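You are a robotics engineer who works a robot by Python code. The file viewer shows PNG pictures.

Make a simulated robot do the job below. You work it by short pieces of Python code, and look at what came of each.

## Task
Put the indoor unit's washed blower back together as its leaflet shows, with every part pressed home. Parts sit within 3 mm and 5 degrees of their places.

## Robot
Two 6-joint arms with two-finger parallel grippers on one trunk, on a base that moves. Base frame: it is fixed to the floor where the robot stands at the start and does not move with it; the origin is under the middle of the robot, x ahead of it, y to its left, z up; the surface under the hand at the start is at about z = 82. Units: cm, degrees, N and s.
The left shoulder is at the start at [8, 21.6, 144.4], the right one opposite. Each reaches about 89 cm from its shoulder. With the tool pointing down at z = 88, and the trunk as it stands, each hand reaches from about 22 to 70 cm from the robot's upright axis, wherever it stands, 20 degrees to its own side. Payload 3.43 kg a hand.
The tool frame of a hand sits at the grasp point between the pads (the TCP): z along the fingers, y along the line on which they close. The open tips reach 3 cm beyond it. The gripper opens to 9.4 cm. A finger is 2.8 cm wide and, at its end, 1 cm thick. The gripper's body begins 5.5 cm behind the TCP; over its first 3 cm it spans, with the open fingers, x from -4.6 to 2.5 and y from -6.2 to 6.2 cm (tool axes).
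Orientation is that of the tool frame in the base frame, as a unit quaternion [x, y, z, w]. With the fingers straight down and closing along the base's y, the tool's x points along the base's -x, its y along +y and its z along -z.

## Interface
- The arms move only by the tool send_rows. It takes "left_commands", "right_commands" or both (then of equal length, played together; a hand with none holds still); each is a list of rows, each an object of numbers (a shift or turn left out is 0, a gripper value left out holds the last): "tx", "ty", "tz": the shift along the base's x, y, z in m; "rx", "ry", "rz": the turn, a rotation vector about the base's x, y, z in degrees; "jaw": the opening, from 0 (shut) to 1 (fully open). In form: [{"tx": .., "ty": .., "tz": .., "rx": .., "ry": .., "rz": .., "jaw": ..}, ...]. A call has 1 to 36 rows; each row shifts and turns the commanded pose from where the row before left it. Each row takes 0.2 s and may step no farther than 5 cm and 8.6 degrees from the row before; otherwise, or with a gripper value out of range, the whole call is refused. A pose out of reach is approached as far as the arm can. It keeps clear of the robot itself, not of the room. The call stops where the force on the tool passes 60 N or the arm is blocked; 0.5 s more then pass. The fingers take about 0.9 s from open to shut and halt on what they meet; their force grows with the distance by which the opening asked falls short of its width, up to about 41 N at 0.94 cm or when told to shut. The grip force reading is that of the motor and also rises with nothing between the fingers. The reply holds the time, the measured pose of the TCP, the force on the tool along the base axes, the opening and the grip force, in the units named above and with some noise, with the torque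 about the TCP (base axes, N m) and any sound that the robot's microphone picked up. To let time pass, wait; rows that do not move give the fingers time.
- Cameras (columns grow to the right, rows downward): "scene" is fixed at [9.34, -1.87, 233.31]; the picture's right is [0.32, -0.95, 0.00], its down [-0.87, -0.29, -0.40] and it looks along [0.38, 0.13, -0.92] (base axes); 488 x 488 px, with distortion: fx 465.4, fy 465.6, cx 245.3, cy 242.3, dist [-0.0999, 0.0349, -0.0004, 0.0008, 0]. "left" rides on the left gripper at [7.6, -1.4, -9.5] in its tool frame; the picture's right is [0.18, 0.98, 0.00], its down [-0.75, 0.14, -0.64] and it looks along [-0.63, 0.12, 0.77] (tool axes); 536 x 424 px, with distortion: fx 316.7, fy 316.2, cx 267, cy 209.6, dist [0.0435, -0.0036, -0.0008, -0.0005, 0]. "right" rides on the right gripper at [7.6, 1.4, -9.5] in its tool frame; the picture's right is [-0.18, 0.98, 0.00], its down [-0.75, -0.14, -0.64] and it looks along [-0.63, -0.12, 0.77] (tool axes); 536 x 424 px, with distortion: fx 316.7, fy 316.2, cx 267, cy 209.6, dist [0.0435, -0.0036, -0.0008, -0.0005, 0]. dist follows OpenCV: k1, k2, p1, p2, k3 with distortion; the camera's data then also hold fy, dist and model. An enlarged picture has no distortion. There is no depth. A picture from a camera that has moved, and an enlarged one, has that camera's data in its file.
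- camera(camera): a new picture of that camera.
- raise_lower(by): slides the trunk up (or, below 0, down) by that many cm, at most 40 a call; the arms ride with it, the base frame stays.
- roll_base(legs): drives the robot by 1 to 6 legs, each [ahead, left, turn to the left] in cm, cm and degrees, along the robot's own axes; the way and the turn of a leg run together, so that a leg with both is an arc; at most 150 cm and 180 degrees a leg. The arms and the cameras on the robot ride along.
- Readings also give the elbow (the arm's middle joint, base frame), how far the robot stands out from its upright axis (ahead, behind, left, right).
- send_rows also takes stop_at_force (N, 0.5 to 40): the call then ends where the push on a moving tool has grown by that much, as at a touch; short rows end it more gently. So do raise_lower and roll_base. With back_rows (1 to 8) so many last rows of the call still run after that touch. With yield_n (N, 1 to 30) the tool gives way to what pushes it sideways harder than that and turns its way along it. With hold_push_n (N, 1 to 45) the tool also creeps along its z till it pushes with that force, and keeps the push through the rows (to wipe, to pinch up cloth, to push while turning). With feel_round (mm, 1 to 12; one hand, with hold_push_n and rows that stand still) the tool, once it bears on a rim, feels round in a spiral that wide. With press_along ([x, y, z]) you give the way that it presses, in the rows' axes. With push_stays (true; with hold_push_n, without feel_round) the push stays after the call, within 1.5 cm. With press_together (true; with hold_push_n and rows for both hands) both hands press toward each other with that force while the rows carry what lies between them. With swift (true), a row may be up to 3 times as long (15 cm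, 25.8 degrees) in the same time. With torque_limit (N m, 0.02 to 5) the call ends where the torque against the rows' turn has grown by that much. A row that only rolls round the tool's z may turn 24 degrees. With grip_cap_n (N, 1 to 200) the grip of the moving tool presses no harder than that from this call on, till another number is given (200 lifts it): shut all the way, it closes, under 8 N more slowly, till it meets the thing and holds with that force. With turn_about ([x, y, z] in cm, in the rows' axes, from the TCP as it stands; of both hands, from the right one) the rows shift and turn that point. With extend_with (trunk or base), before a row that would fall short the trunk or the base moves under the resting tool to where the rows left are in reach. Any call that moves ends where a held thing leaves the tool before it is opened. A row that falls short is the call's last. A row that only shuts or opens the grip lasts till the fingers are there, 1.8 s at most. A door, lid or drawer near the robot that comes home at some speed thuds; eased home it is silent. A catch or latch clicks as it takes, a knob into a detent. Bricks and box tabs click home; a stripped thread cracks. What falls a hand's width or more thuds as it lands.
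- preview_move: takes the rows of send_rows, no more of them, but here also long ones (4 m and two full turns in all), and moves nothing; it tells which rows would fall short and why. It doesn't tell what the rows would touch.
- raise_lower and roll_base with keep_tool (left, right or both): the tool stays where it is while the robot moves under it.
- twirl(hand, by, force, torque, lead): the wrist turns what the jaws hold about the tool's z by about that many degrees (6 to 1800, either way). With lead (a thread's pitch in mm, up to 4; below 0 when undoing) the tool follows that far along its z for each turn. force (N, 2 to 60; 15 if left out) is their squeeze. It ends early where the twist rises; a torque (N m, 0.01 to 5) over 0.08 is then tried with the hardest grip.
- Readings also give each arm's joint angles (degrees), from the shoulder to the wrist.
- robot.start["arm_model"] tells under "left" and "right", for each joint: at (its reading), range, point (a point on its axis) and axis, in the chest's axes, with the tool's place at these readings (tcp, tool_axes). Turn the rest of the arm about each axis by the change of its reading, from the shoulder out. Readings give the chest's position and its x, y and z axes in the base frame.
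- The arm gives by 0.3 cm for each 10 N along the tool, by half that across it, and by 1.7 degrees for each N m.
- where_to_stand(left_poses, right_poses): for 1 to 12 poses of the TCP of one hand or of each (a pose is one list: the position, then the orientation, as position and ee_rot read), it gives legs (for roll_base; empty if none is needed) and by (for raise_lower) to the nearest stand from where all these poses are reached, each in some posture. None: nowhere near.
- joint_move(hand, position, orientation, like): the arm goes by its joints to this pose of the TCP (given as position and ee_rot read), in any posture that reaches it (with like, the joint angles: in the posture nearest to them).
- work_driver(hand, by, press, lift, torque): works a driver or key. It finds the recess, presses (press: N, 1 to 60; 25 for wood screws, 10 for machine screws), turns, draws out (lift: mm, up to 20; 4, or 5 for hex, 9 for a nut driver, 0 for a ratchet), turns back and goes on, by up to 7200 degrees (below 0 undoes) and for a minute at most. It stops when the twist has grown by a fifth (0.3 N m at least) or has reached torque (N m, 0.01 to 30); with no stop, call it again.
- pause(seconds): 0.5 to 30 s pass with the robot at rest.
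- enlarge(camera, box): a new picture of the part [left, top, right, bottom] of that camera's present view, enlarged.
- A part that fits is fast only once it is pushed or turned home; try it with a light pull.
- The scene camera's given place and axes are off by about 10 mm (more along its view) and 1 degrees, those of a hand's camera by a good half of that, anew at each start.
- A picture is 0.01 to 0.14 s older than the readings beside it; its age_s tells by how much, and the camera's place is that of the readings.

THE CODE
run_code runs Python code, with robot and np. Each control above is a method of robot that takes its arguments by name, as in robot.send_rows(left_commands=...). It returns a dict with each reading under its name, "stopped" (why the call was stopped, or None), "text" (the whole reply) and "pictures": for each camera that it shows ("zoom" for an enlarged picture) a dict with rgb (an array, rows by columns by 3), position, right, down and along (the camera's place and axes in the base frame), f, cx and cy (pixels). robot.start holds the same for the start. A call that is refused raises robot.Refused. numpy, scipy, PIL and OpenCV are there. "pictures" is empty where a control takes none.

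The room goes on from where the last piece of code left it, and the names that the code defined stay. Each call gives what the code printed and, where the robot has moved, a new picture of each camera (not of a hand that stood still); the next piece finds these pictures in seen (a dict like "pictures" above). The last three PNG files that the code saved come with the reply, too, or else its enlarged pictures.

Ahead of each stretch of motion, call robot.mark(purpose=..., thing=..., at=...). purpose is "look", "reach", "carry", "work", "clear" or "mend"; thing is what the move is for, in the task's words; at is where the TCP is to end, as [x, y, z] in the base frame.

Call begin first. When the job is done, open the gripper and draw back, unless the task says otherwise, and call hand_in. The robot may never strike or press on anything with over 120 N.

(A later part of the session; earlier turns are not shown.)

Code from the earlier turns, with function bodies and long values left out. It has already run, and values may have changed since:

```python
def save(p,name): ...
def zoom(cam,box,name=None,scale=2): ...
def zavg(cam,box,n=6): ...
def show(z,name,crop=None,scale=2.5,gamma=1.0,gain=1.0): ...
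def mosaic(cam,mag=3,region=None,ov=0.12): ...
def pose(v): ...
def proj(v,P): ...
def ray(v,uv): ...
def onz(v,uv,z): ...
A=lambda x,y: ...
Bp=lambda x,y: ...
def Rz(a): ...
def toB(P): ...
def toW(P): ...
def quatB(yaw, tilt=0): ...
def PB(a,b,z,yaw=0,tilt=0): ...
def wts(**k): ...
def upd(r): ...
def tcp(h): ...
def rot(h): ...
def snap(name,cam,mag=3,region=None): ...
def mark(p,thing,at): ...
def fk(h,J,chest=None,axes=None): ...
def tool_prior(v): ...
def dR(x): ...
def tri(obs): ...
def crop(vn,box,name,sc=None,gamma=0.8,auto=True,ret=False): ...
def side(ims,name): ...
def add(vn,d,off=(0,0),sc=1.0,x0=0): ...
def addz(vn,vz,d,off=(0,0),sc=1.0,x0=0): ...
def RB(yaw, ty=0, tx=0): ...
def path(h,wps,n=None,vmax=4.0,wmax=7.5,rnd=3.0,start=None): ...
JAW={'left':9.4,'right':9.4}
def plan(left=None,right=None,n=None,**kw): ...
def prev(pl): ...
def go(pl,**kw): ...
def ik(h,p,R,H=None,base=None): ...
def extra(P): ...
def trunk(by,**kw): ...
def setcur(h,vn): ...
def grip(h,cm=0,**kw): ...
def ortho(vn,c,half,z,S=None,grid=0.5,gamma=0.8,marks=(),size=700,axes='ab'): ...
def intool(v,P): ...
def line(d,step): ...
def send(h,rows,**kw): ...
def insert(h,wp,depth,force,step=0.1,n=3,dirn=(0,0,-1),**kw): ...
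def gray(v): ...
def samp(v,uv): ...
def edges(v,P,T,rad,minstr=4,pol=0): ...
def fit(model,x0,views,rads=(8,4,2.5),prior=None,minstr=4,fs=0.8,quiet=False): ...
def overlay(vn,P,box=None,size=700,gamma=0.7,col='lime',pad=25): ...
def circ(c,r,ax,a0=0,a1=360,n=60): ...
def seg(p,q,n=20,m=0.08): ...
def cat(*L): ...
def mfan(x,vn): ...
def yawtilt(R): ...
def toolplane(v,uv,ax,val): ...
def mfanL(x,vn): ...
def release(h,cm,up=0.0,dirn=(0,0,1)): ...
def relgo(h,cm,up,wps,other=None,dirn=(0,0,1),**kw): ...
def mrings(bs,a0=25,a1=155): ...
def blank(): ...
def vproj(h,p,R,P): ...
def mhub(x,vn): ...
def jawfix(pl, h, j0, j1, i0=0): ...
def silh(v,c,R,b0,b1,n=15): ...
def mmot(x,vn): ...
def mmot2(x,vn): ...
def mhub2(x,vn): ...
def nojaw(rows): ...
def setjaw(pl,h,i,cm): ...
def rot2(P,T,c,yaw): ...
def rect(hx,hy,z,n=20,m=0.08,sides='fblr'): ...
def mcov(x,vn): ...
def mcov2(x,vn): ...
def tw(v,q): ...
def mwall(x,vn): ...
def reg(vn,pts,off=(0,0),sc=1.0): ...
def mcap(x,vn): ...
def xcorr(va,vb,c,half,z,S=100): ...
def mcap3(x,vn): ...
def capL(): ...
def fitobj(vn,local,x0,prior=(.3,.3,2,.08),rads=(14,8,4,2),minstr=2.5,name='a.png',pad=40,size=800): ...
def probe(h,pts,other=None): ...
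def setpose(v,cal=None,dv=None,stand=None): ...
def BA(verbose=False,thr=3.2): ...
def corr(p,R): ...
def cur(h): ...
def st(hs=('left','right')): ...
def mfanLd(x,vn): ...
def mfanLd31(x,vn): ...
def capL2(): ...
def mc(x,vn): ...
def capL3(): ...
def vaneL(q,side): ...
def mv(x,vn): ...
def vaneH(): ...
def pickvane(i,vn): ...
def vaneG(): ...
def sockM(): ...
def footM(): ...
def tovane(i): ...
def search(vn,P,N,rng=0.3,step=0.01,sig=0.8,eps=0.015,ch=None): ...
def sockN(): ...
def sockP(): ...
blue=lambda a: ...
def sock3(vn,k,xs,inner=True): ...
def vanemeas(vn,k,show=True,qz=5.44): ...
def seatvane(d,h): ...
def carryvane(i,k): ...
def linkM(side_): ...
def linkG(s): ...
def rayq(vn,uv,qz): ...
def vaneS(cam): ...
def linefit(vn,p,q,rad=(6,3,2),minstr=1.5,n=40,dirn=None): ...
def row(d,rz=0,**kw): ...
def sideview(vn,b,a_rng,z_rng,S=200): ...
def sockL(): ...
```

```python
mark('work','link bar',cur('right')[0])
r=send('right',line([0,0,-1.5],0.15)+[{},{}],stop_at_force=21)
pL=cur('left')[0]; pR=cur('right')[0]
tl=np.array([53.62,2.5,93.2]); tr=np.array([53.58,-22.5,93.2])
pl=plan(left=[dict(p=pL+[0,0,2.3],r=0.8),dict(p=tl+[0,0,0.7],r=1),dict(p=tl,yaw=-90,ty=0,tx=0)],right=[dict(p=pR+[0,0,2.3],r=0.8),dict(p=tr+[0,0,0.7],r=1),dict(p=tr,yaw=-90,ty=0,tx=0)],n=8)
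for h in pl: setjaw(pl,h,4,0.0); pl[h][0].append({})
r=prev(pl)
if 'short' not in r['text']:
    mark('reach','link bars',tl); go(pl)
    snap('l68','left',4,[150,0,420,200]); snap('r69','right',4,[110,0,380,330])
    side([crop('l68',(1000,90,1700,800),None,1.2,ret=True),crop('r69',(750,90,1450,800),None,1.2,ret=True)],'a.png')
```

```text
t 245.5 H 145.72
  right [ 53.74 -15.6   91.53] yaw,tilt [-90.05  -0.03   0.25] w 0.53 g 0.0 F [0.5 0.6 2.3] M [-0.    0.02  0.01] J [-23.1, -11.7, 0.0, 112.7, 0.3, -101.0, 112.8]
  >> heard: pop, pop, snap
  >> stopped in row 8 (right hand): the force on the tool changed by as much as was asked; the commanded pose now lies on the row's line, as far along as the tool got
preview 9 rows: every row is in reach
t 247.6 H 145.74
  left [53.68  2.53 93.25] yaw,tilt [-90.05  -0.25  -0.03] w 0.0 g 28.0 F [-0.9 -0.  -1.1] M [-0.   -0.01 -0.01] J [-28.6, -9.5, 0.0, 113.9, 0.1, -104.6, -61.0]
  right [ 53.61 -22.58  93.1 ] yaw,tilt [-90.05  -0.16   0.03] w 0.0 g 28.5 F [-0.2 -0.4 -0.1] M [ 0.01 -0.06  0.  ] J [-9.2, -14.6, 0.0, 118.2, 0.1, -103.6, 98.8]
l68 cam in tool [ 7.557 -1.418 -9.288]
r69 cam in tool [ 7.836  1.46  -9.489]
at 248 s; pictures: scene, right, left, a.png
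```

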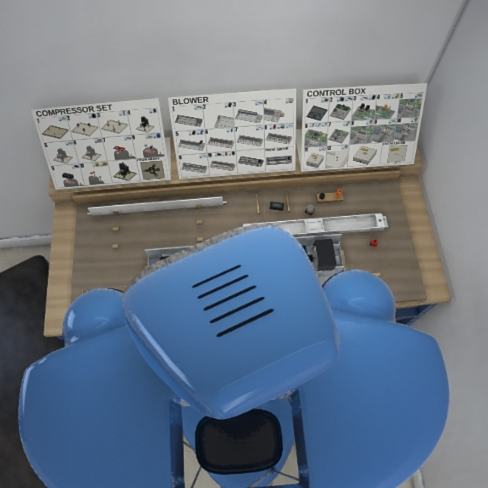

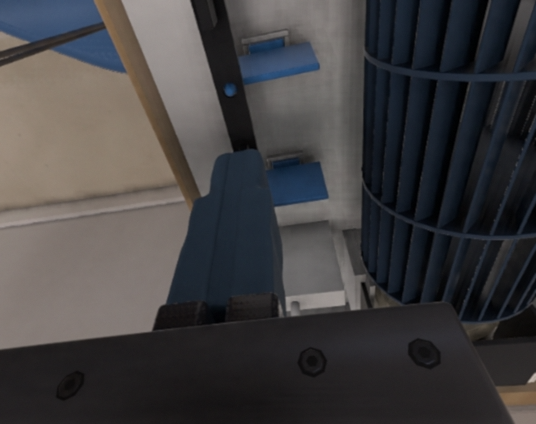

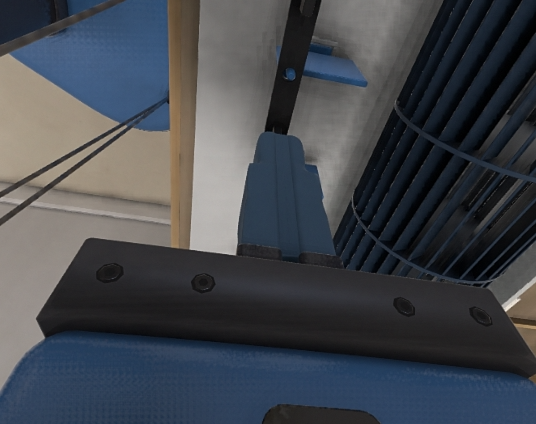

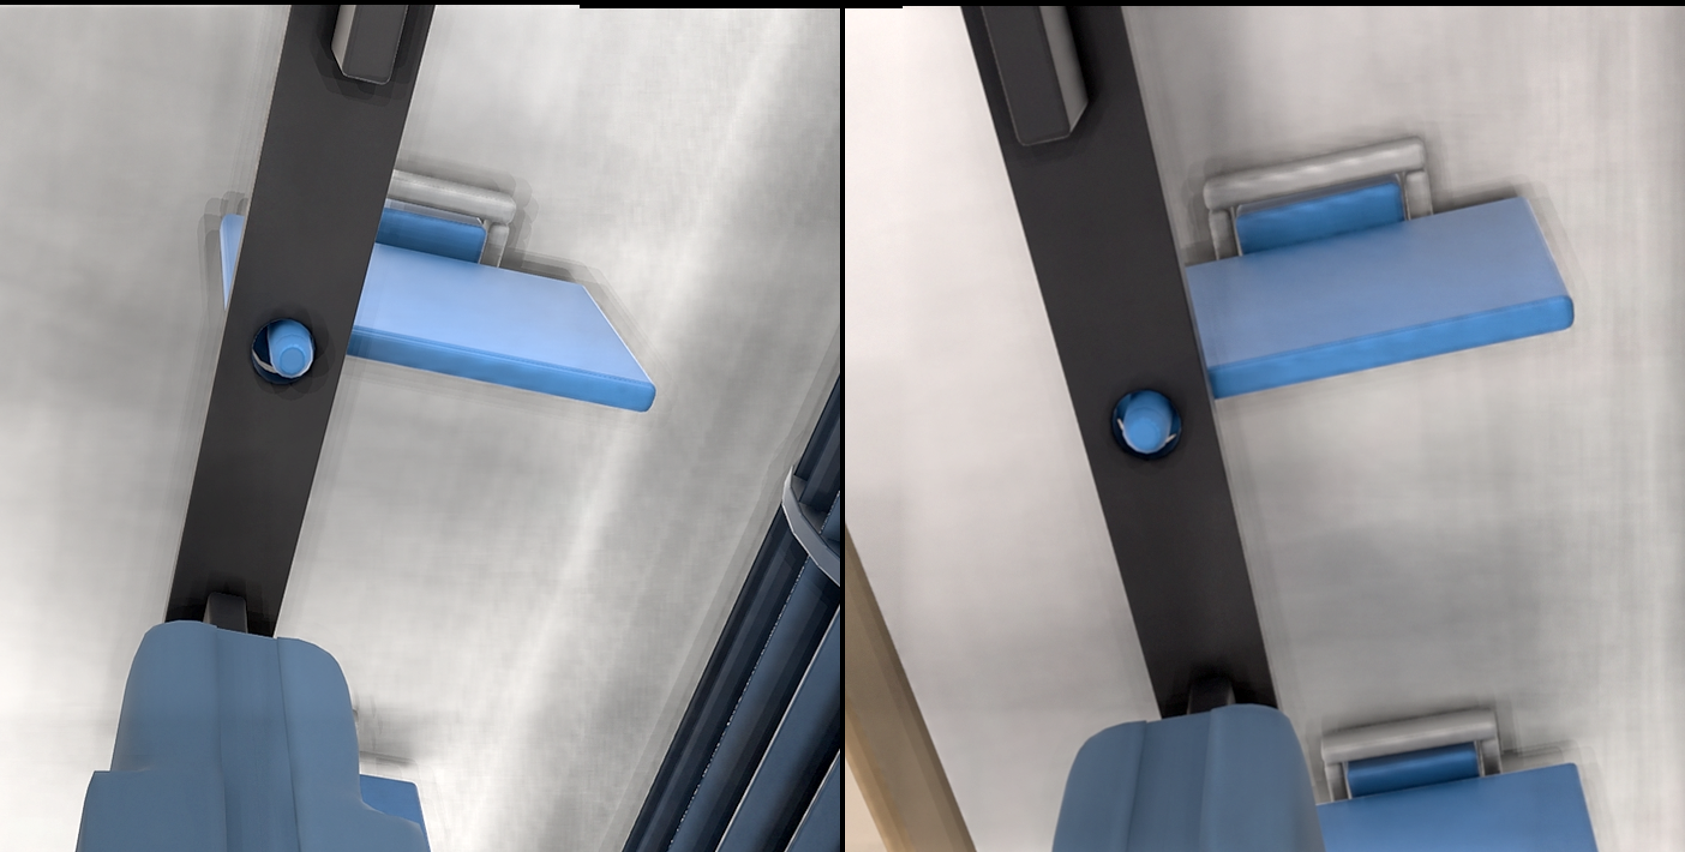

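```python
snap('l68z','left',6,[250,0,390,140]); snap('r69z','right',6,[185,0,330,215])
side([ortho('l68z',(54.5,6.0),(3.4,3.0),87.9,S=140),ortho('r69z',(54.5,-19.0),(3.4,3.0),87.9,S=140)],'a.png')
side([ortho('l68z',(55.2,6.0),(2.6,1.8),84.0,S=170),ortho('l64',(55.2,13.0),(2.6,1.8),84.0,S=170),ortho('r69z',(55.2,-19.0),(2.6,1.8),84.0,S=170)],'b.png')
print(linefit('l68',[48.78,7,83.3],[48.78,-4,83.3]))
print(linefit('r69',[48.68,-16,83.3],[48.68,-27,83.3]))
```

```text
l68z cam in tool [ 7.557 -1.418 -9.288]
r69z cam in tool [ 7.836  1.46  -9.489]
(array([48.754,  7.   , 83.3  ]), array([48.753, -4.   , 83.3  ]), np.float64(-90.00386419452937))
(array([ 48.721, -16.   ,  83.3  ]), array([ 48.726, -27.   ,  83.3  ]), np.float64(-89.9755339407776))
at 248 s; pictures: a.png, b.png
```

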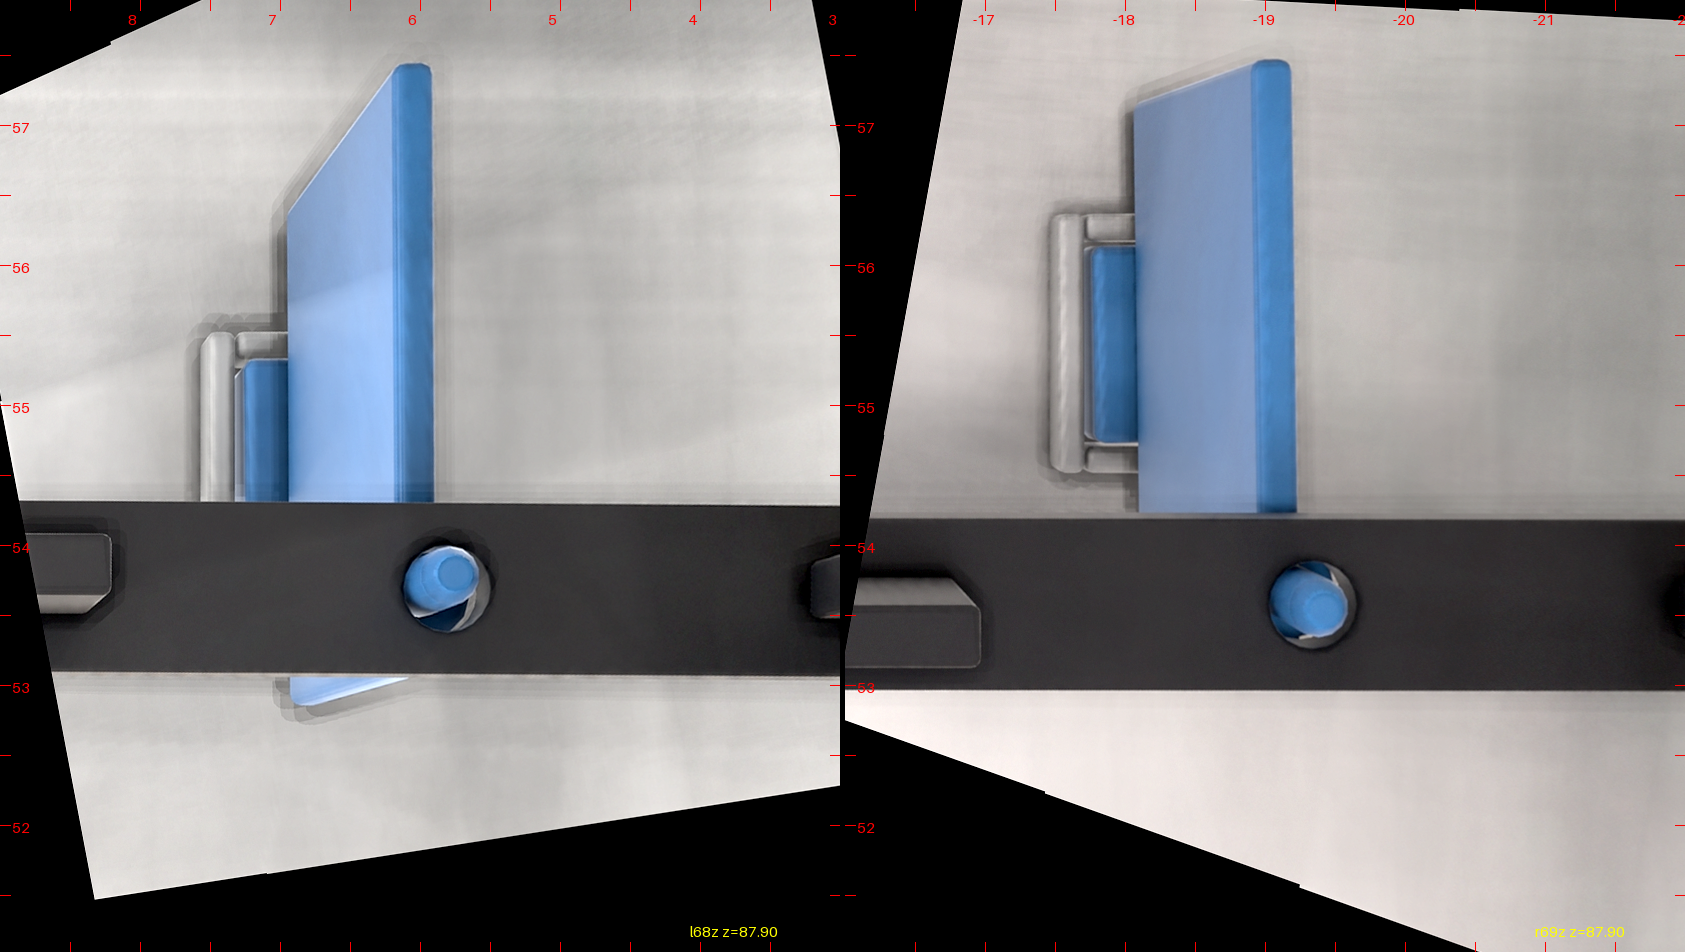

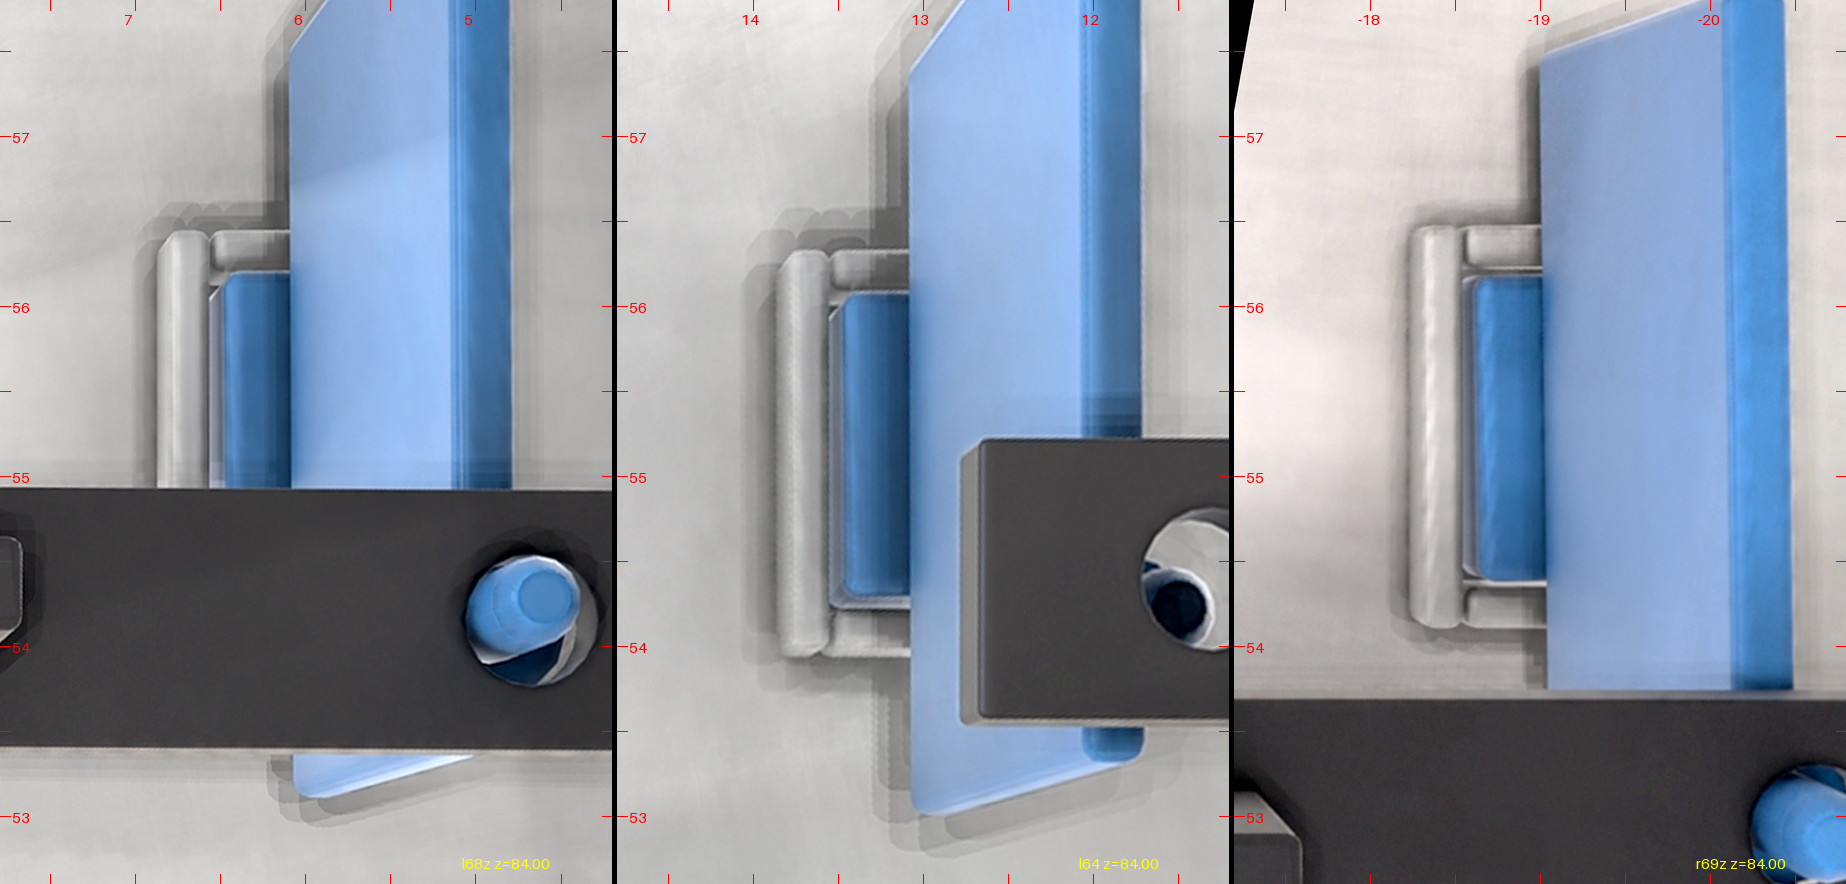

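```python
mark('work','link bar',[53.65,2.5,92.6])
try:
    r=send('left',[{} for _ in range(8)],hold_push_n=18,yield_n=2,push_stays=True)
except robot.Refused as e:
    print('refused',e)
snap('l69','left',6,[250,0,390,140])
side([crop(vn,(1650,200,2350,900),None,1.2,ret=True) for vn in ('l68z','l69')],'a.png')
```

```text
t 249.4 H 145.72
  left [53.76  2.47 92.56] yaw,tilt [-90.21   0.06  -0.1 ] w 0.0 g 28.9 F [-0.7  1.3 15. ] M [0.07 0.03 0.04] J [-28.4, -9.6, 0.0, 112.9, 0.0, -103.2, -61.2]
  >> heard: snap, snap
l69 cam in tool [ 7.63  -1.534 -9.434]
at 249 s; pictures: scene, left, a.png
```

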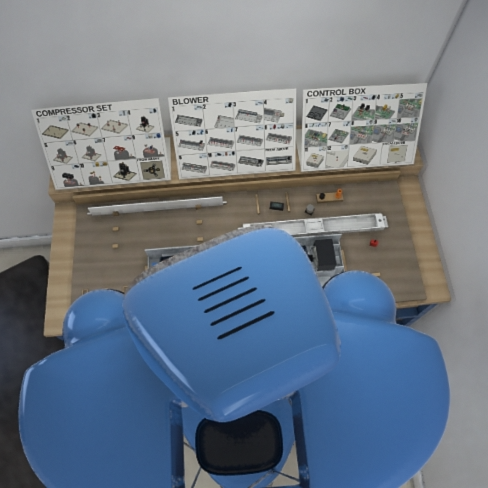

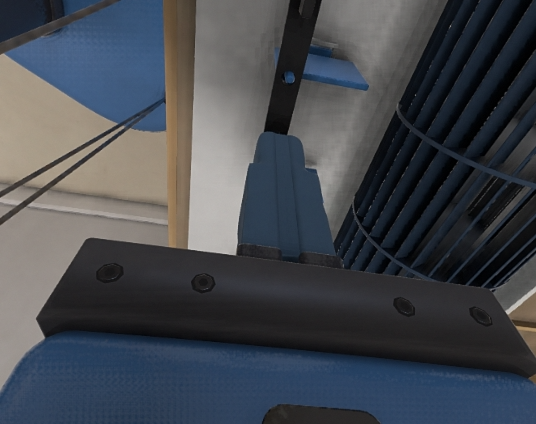

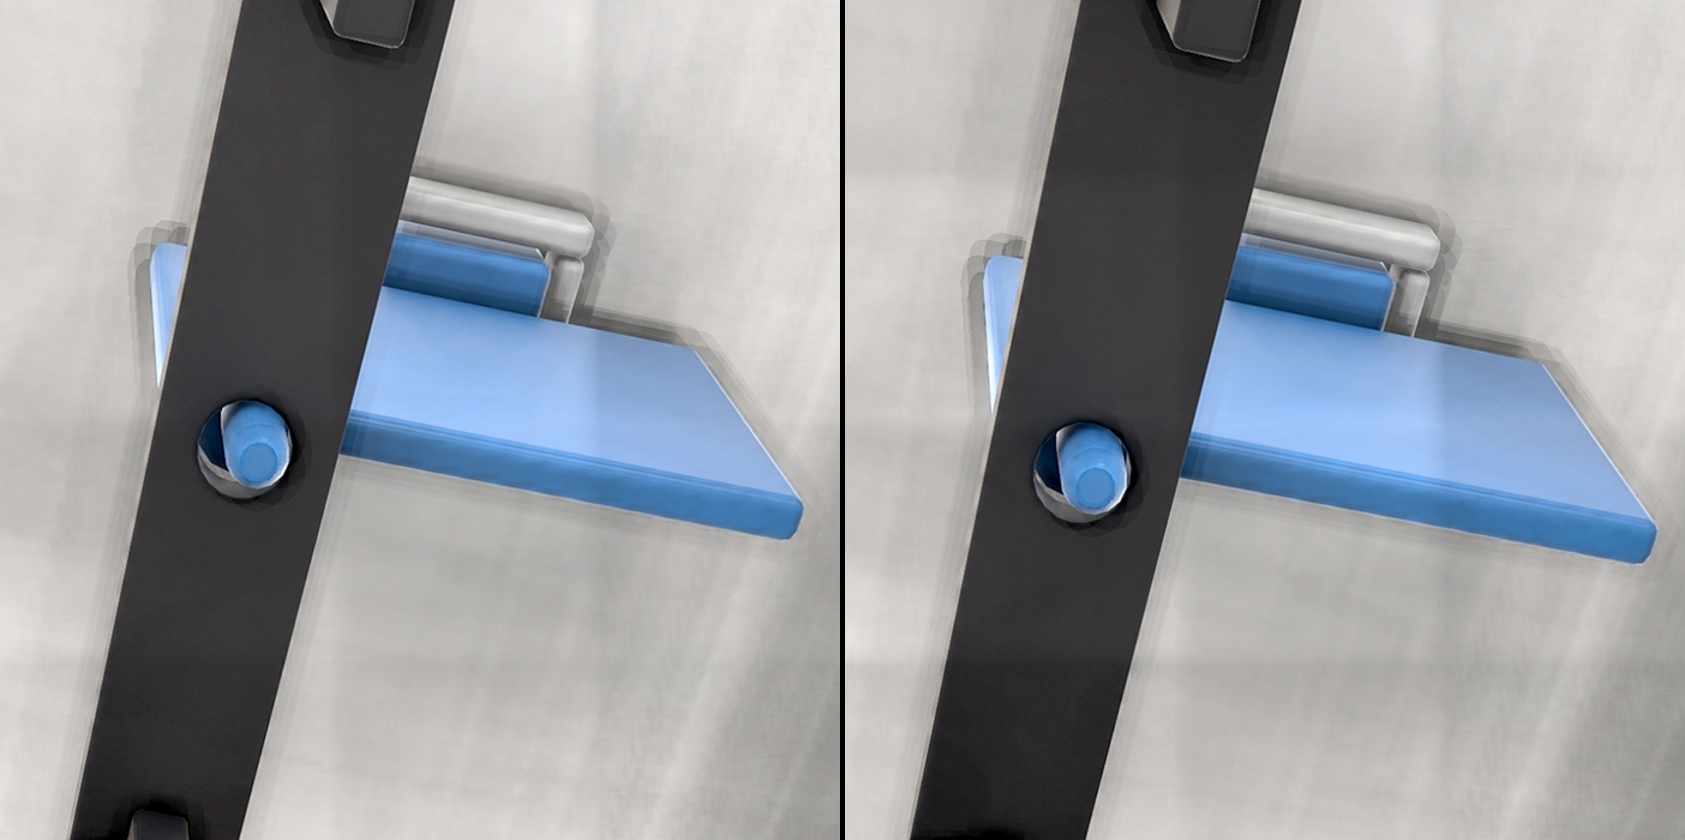

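```python
r=send('left',[row([0,0,0.5]),row([0,0,0.7]),row([0,0,0.3])])
mark('work','link bar',[53.6,-22.55,92.55])
r=send('right',[{} for _ in range(9)],hold_push_n=18,yield_n=2,push_stays=True)
snap('r70','right',6,[185,0,330,215])
side([crop(vn,(1300,250,2050,1400),None,0.9,ret=True) for vn in ('r69z','r70')],'a.png')
```

```text
t 250.5 H 145.7
  left [53.87  2.38 93.39] yaw,tilt [-90.05  -0.25  -0.03] w 0.0 g 28.2 F [-0.1 -0.3 -0.1] M [ 0.02  0.04 -0.02] J [-28.5, -9.4, 0.0, 114.3, 0.1, -105.0, -61.1]
t 252.4 H 145.65
  right [ 53.44 -22.48  92.56] yaw,tilt [-90.21   0.16  -0.03] w 0.0 g 27.7 F [-1.6 -1.  15.3] M [-0.13 -0.01  0.  ] J [-9.2, -14.9, 0.0, 117.5, 0.0, -102.5, 98.8]
  >> heard: snap
r70 cam in tool [ 7.611  1.415 -9.381]
at 252 s; pictures: scene, right, left, a.png
```

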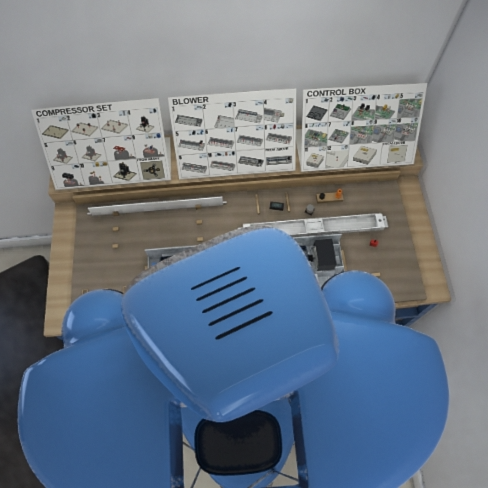

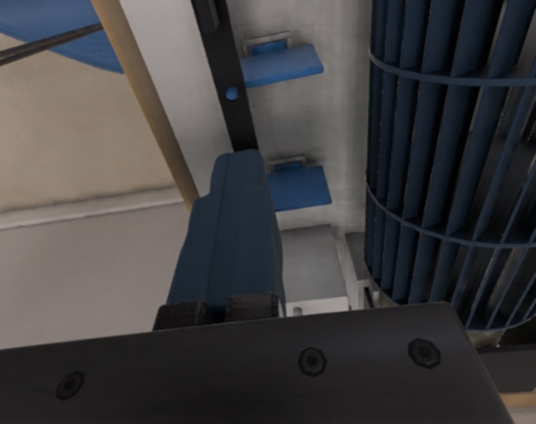

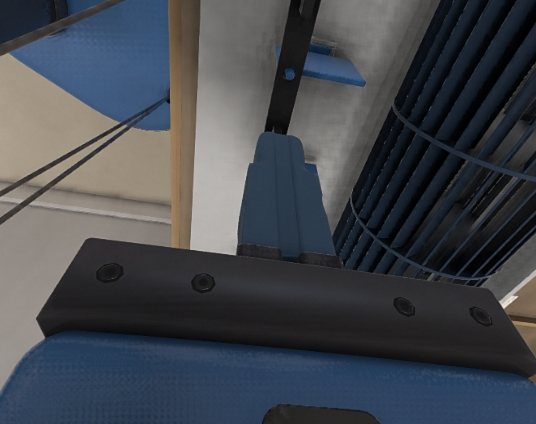

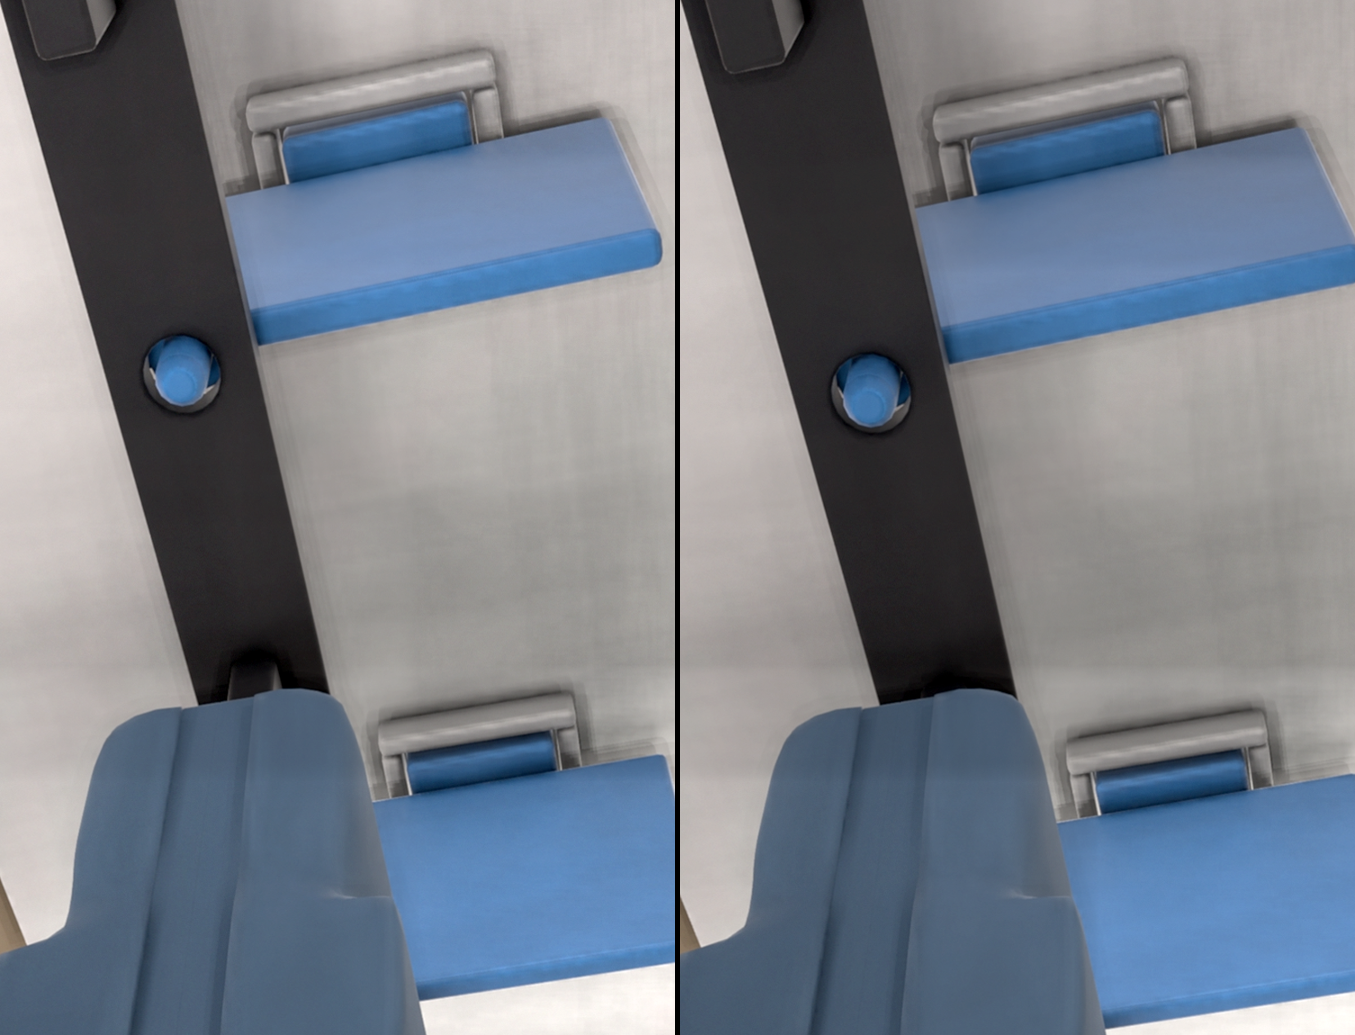

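```python
pL=cur('left')[0]; pR=cur('right')[0]
tl=np.array([53.62,9.5,93.0]); tr=np.array([53.55,-15.5,93.0])
r=send('right',[row([0,0,0.5]),row([0,0,0.7]),row([0,0,0.3])])
pl=plan(left=[dict(p=(pL+tl)/2+[0,0,0.6],r=3),dict(p=tl,yaw=-90,ty=0,tx=0)],right=[dict(p=(pR+tr)/2+[0,0,1.0],r=3),dict(p=tr,yaw=-90,ty=0,tx=0)],n=5)
mark('mend','link bars',tl); go(pl)
r=send('left',[{} for _ in range(9)],hold_push_n=20,yield_n=2,push_stays=True)
snap('l70','left',6,[250,20,390,140])
r=send('right',[{} for _ in range(9)],hold_push_n=20,yield_n=2,push_stays=True)
snap('r71','right',6,[185,20,345,300])
side([crop('l70',(1650,250,2450,900),None,1.1,ret=True),crop('r71',(1300,250,2100,900),None,1.1,ret=True)],'a.png')
```

```text
t 253.5 H 145.67
  right [ 53.43 -22.56  93.46] yaw,tilt [-90.05  -0.16   0.03] w 0.0 g 27.8 F [ 0.6 -0.2 -0.2] M [ 0.01  0.02 -0.01] J [-9.2, -14.6, 0.0, 118.8, 0.1, -104.2, 98.8]
t 255.0 H 145.67
  left [53.58  9.66 93.16] yaw,tilt [-90.05  -0.19  -0.12] w 0.0 g 28.1 F [-0.8  0.4  0.4] M [-0.03 -0.02  0.  ] J [-15.0, -14.1, 0.0, 118.1, 0.1, -104.1, -74.6]
  right [ 53.6  -15.56  92.85] yaw,tilt [-90.05  -0.16   0.03] w 0.0 g 27.9 F [-0.1  0.   0.2] M [-0.01  0.02  0.01] J [-23.3, -11.6, 0.0, 115.2, 0.1, -103.6, 113.0]
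t 256.9 H 145.61
  left [53.58  9.61 92.63] yaw,tilt [-90.05   0.67   0.02] w 0.0 g 28.1 F [-1.   1.1 16.5] M [ 0.   -0.07 -0.01] J [-15.1, -14.5, 0.0, 117.1, -0.1, -102.2, -74.5]
  >> heard: snap
l70 cam in tool [ 7.533 -1.414 -9.344]
t 258.9 H 145.66
  right [ 53.38 -15.57  92.54] yaw,tilt [-90.05   0.57  -0.04] w 0.0 g 28.6 F [-1.5 -1.3 17.8] M [-0.1  -0.03  0.03] J [-23.5, -11.9, 0.0, 114.9, -0.1, -102.6, 113.1]
r71 cam in tool [ 7.471  1.388 -9.402]
at 259 s; pictures: scene, right, left, a.png
```

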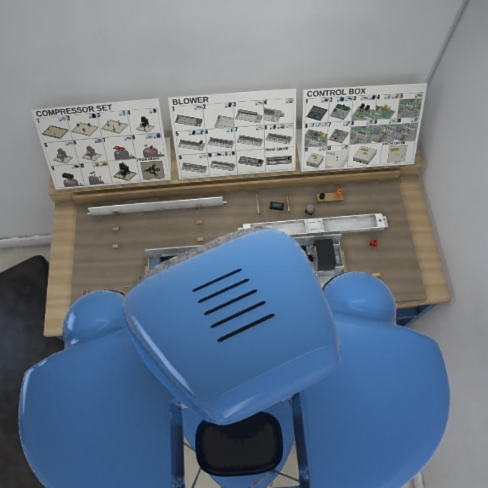

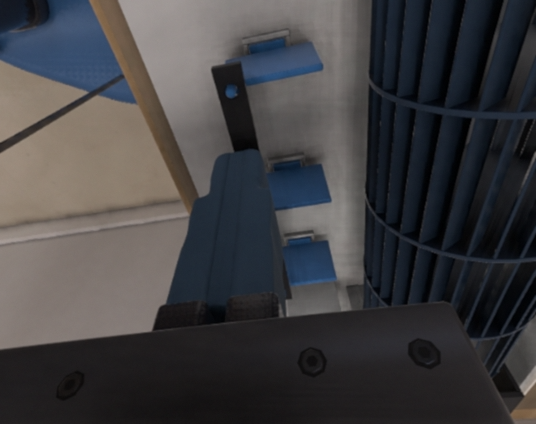

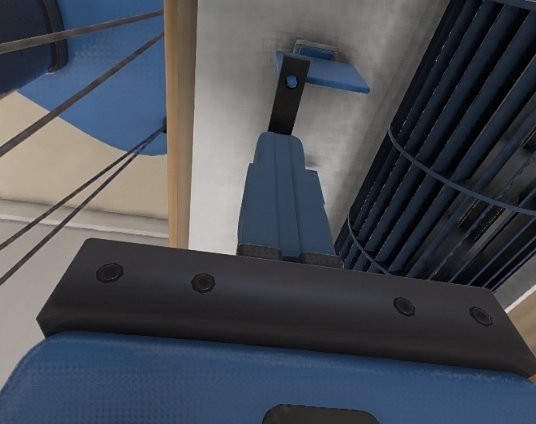

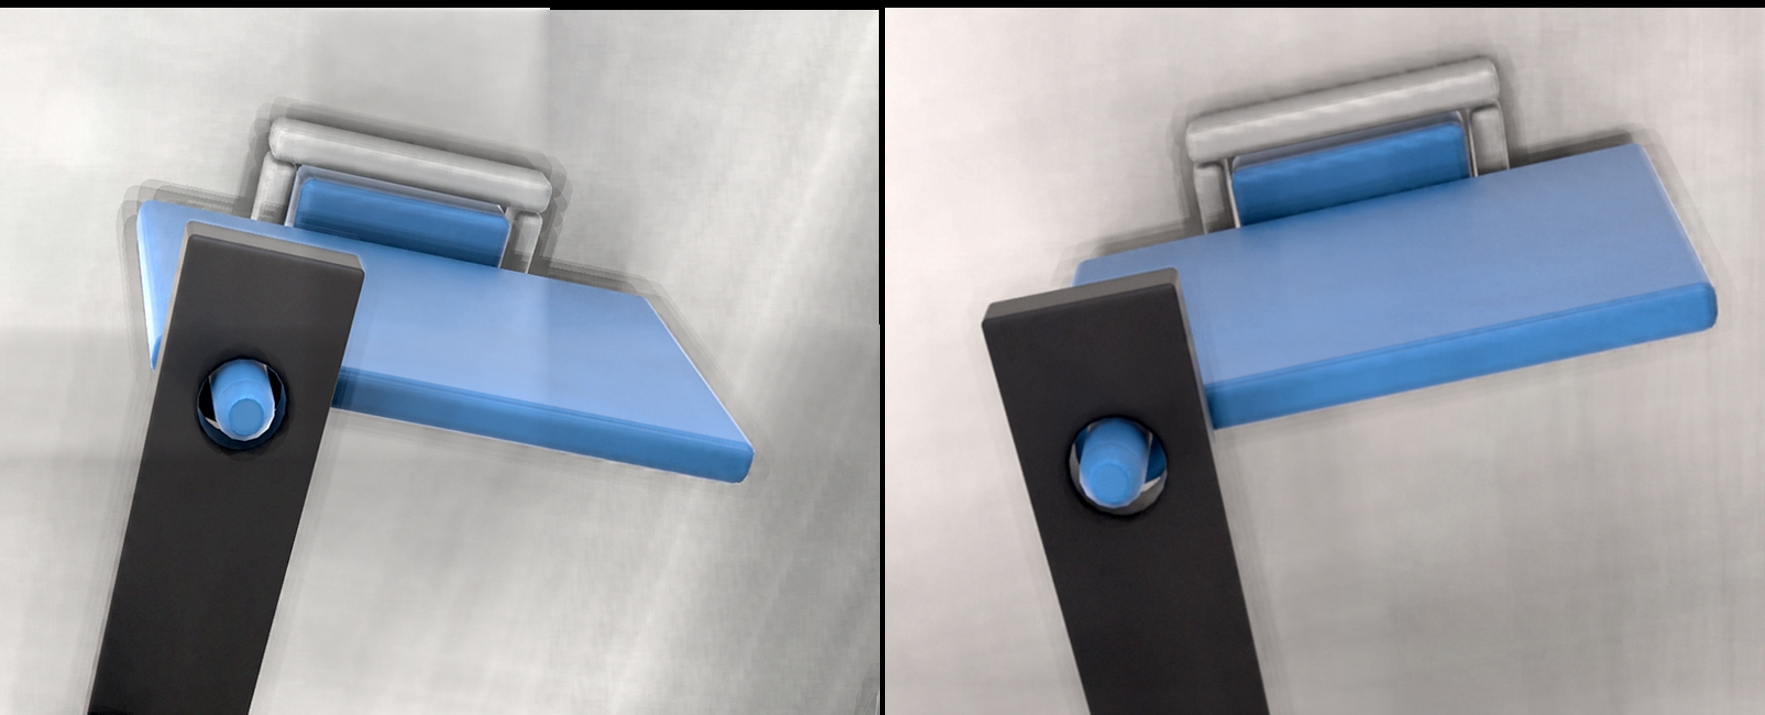

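```python
up=[row([0,0,0.5]),row([0,0,0.7]),row([0,0,0.2])]
r=upd(robot.send_rows(left_commands=up,right_commands=up))
pL=cur('left')[0]; pR=cur('right')[0]; print(pL,pR)
tl=np.array([55.68,6.0,91.3]); tr=np.array([55.62,-19.0,91.3])
pl=plan(left=[dict(p=[tl[0],tl[1],93.3],r=1),dict(p=tl,yaw=-90,ty=0,tx=0)],right=[dict(p=[tr[0],tr[1],93.3],r=1),dict(p=tr,yaw=-90,ty=0,tx=0)],n=6)
mark('mend','vanes',tl); go(pl)
r=send('left',[{} for _ in range(8)],hold_push_n=18,yield_n=2,push_stays=True)
r=send('right',[{} for _ in range(8)],hold_push_n=18,yield_n=2,push_stays=True)
snap('l71','left',4,[150,0,420,230]); snap('r72','right',4,[110,0,380,330])
side([crop('l71',(850,90,1600,900),None,1.1,ret=True),crop('r72',(550,90,1350,1300),None,0.9,ret=True)],'a.png')
```

```text
[53.569  9.687 93.198] [ 53.535 -15.62   93.198]
t 261.6 H 145.68
  left [55.62  5.84 91.39] yaw,tilt [-90.05   0.     0.  ] w 0.0 g 27.9 F [ 0.   1.3 -0.7] M [-0.02 -0.    0.02] J [-20.9, -9.5, 0.0, 110.6, 0.0, -101.1, -68.7]
  right [ 55.52 -18.95  91.29] yaw,tilt [-90.05   0.03   0.16] w 0.0 g 28.4 F [-0.6  0.6  0.1] M [ 0.01 -0.02 -0.03] J [-15.6, -10.8, 0.0, 111.7, 0.1, -100.8, 105.2]
t 263.4 H 145.75
  left [55.72  5.83 90.98] yaw,tilt [-90.05   0.41  -0.01] w 0.0 g 27.8 F [-0.9  1.8 15.6] M [0.08 0.03 0.03] J [-20.8, -9.6, 0.0, 109.9, -0.1, -100.0, -68.8]
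  >> heard: snap
t 265.3 H 145.71
  right [ 55.45 -18.93  90.97] yaw,tilt [-90.05   0.41  -0.01] w 0.0 g 28.2 F [-1.2 -1.5 15.6] M [-0.05  0.02 -0.05] J [-15.6, -10.8, 0.0, 111.1, 0.0, -99.9, 105.2]
l71 cam in tool [ 7.698 -1.42  -9.38 ]
r72 cam in tool [ 7.444  1.436 -9.481]
at 265 s; pictures: scene, right, left, a.png
```

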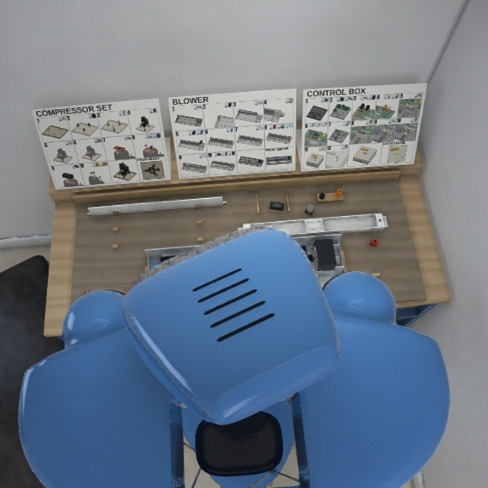

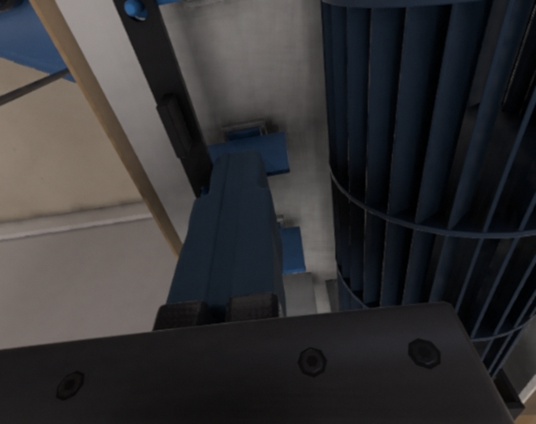

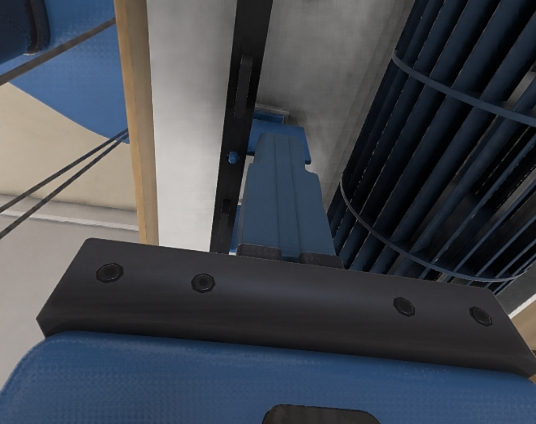

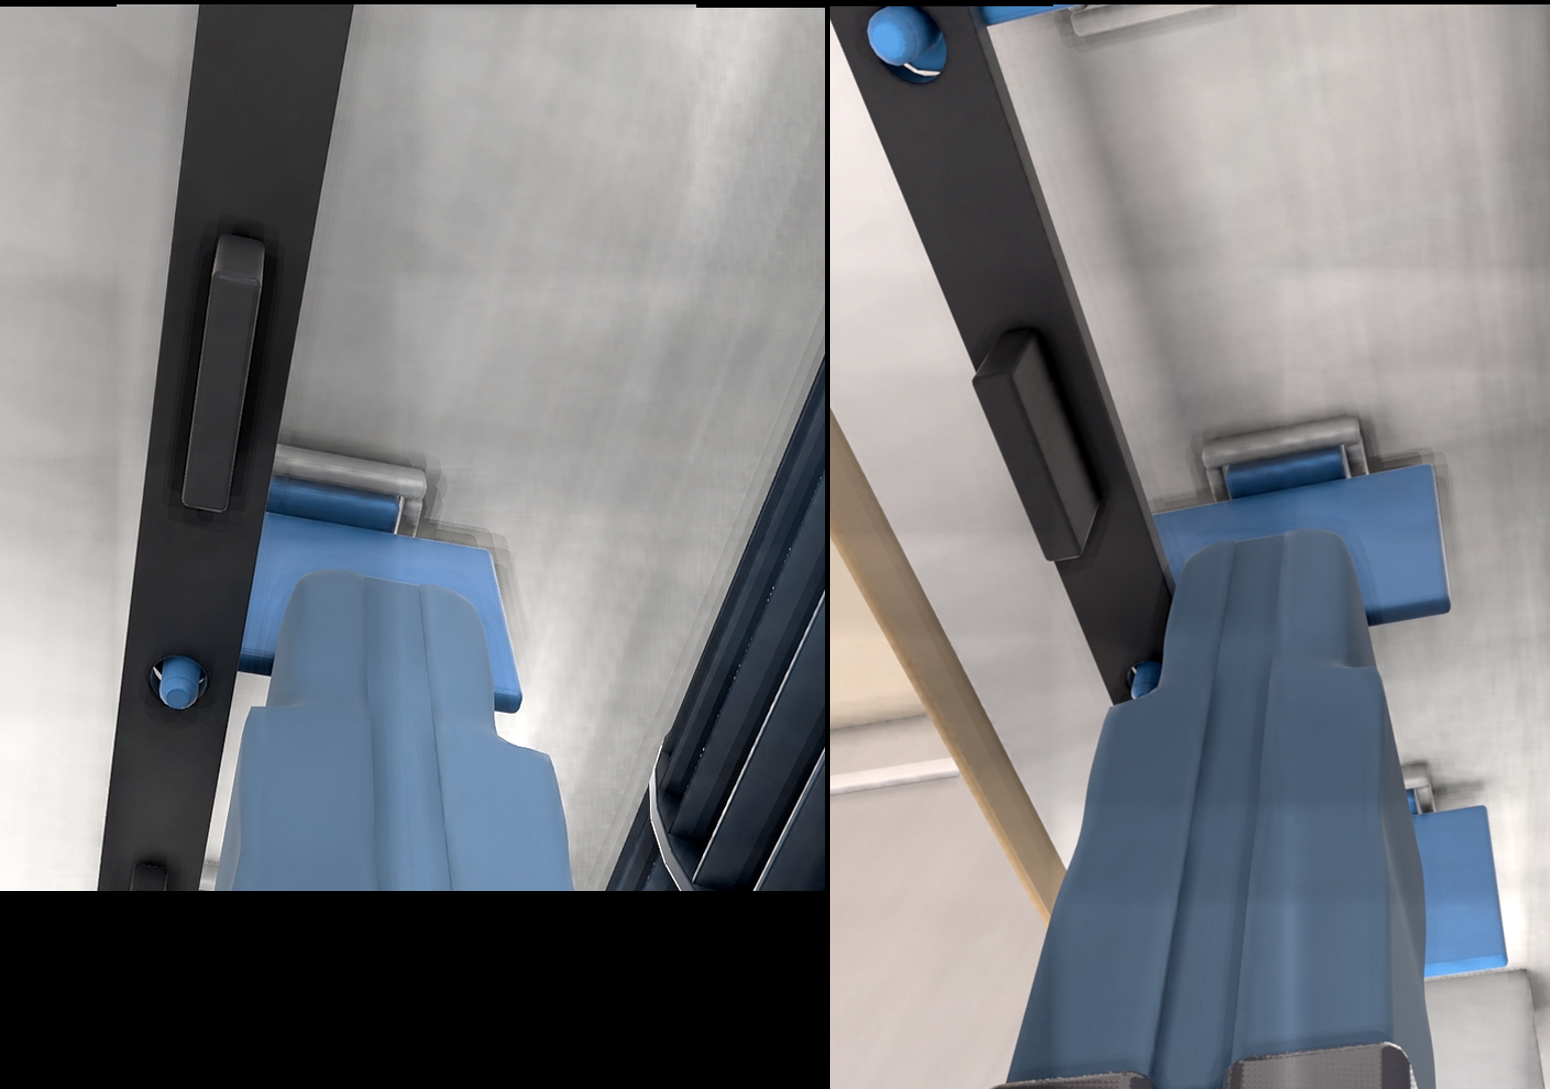

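```python
up=[row([0,0,0.5]),row([0,0,0.9]),row([0,0,1.0])]
r=upd(robot.send_rows(left_commands=up,right_commands=up))
tr=np.array([53.6,-22.5,92.95])
pl=plan(right=[dict(p=[54.6,-20.7,93.9],r=1.5),dict(p=tr,yaw=-90,ty=0,tx=0)],n=4)
mark('mend','link bar',tr); go(pl)
r=send('right',[{} for _ in range(10)],hold_push_n=28,yield_n=2,push_stays=True)
snap('r73','right',4,[110,0,380,330]); crop('r73',(750,90,1550,1000),'a.png',sc=1)
```

```text
t 268.2 H 145.63
  right [ 53.75 -22.44  92.94] yaw,tilt [-90.05  -0.03  -0.16] w 0.0 g 28.1 F [0.3 0.4 0. ] M [0.02 0.   0.  ] J [-9.4, -14.5, 0.0, 117.9, -0.2, -103.3, 98.9]
t 270.3 H 145.64
  right [ 53.74 -22.51  92.61] yaw,tilt [-90.05   0.6   -0.3 ] w 0.0 g 28.3 F [-1.9 -0.8 23.4] M [-0.    0.02 -0.02] J [-9.3, -14.7, 0.0, 117.2, -0.3, -102.1, 98.8]
r73 cam in tool [ 7.603  1.349 -9.336]
a.png r73 off (750, 90) sc 1
at 270 s; pictures: scene, right, left, a.png
```

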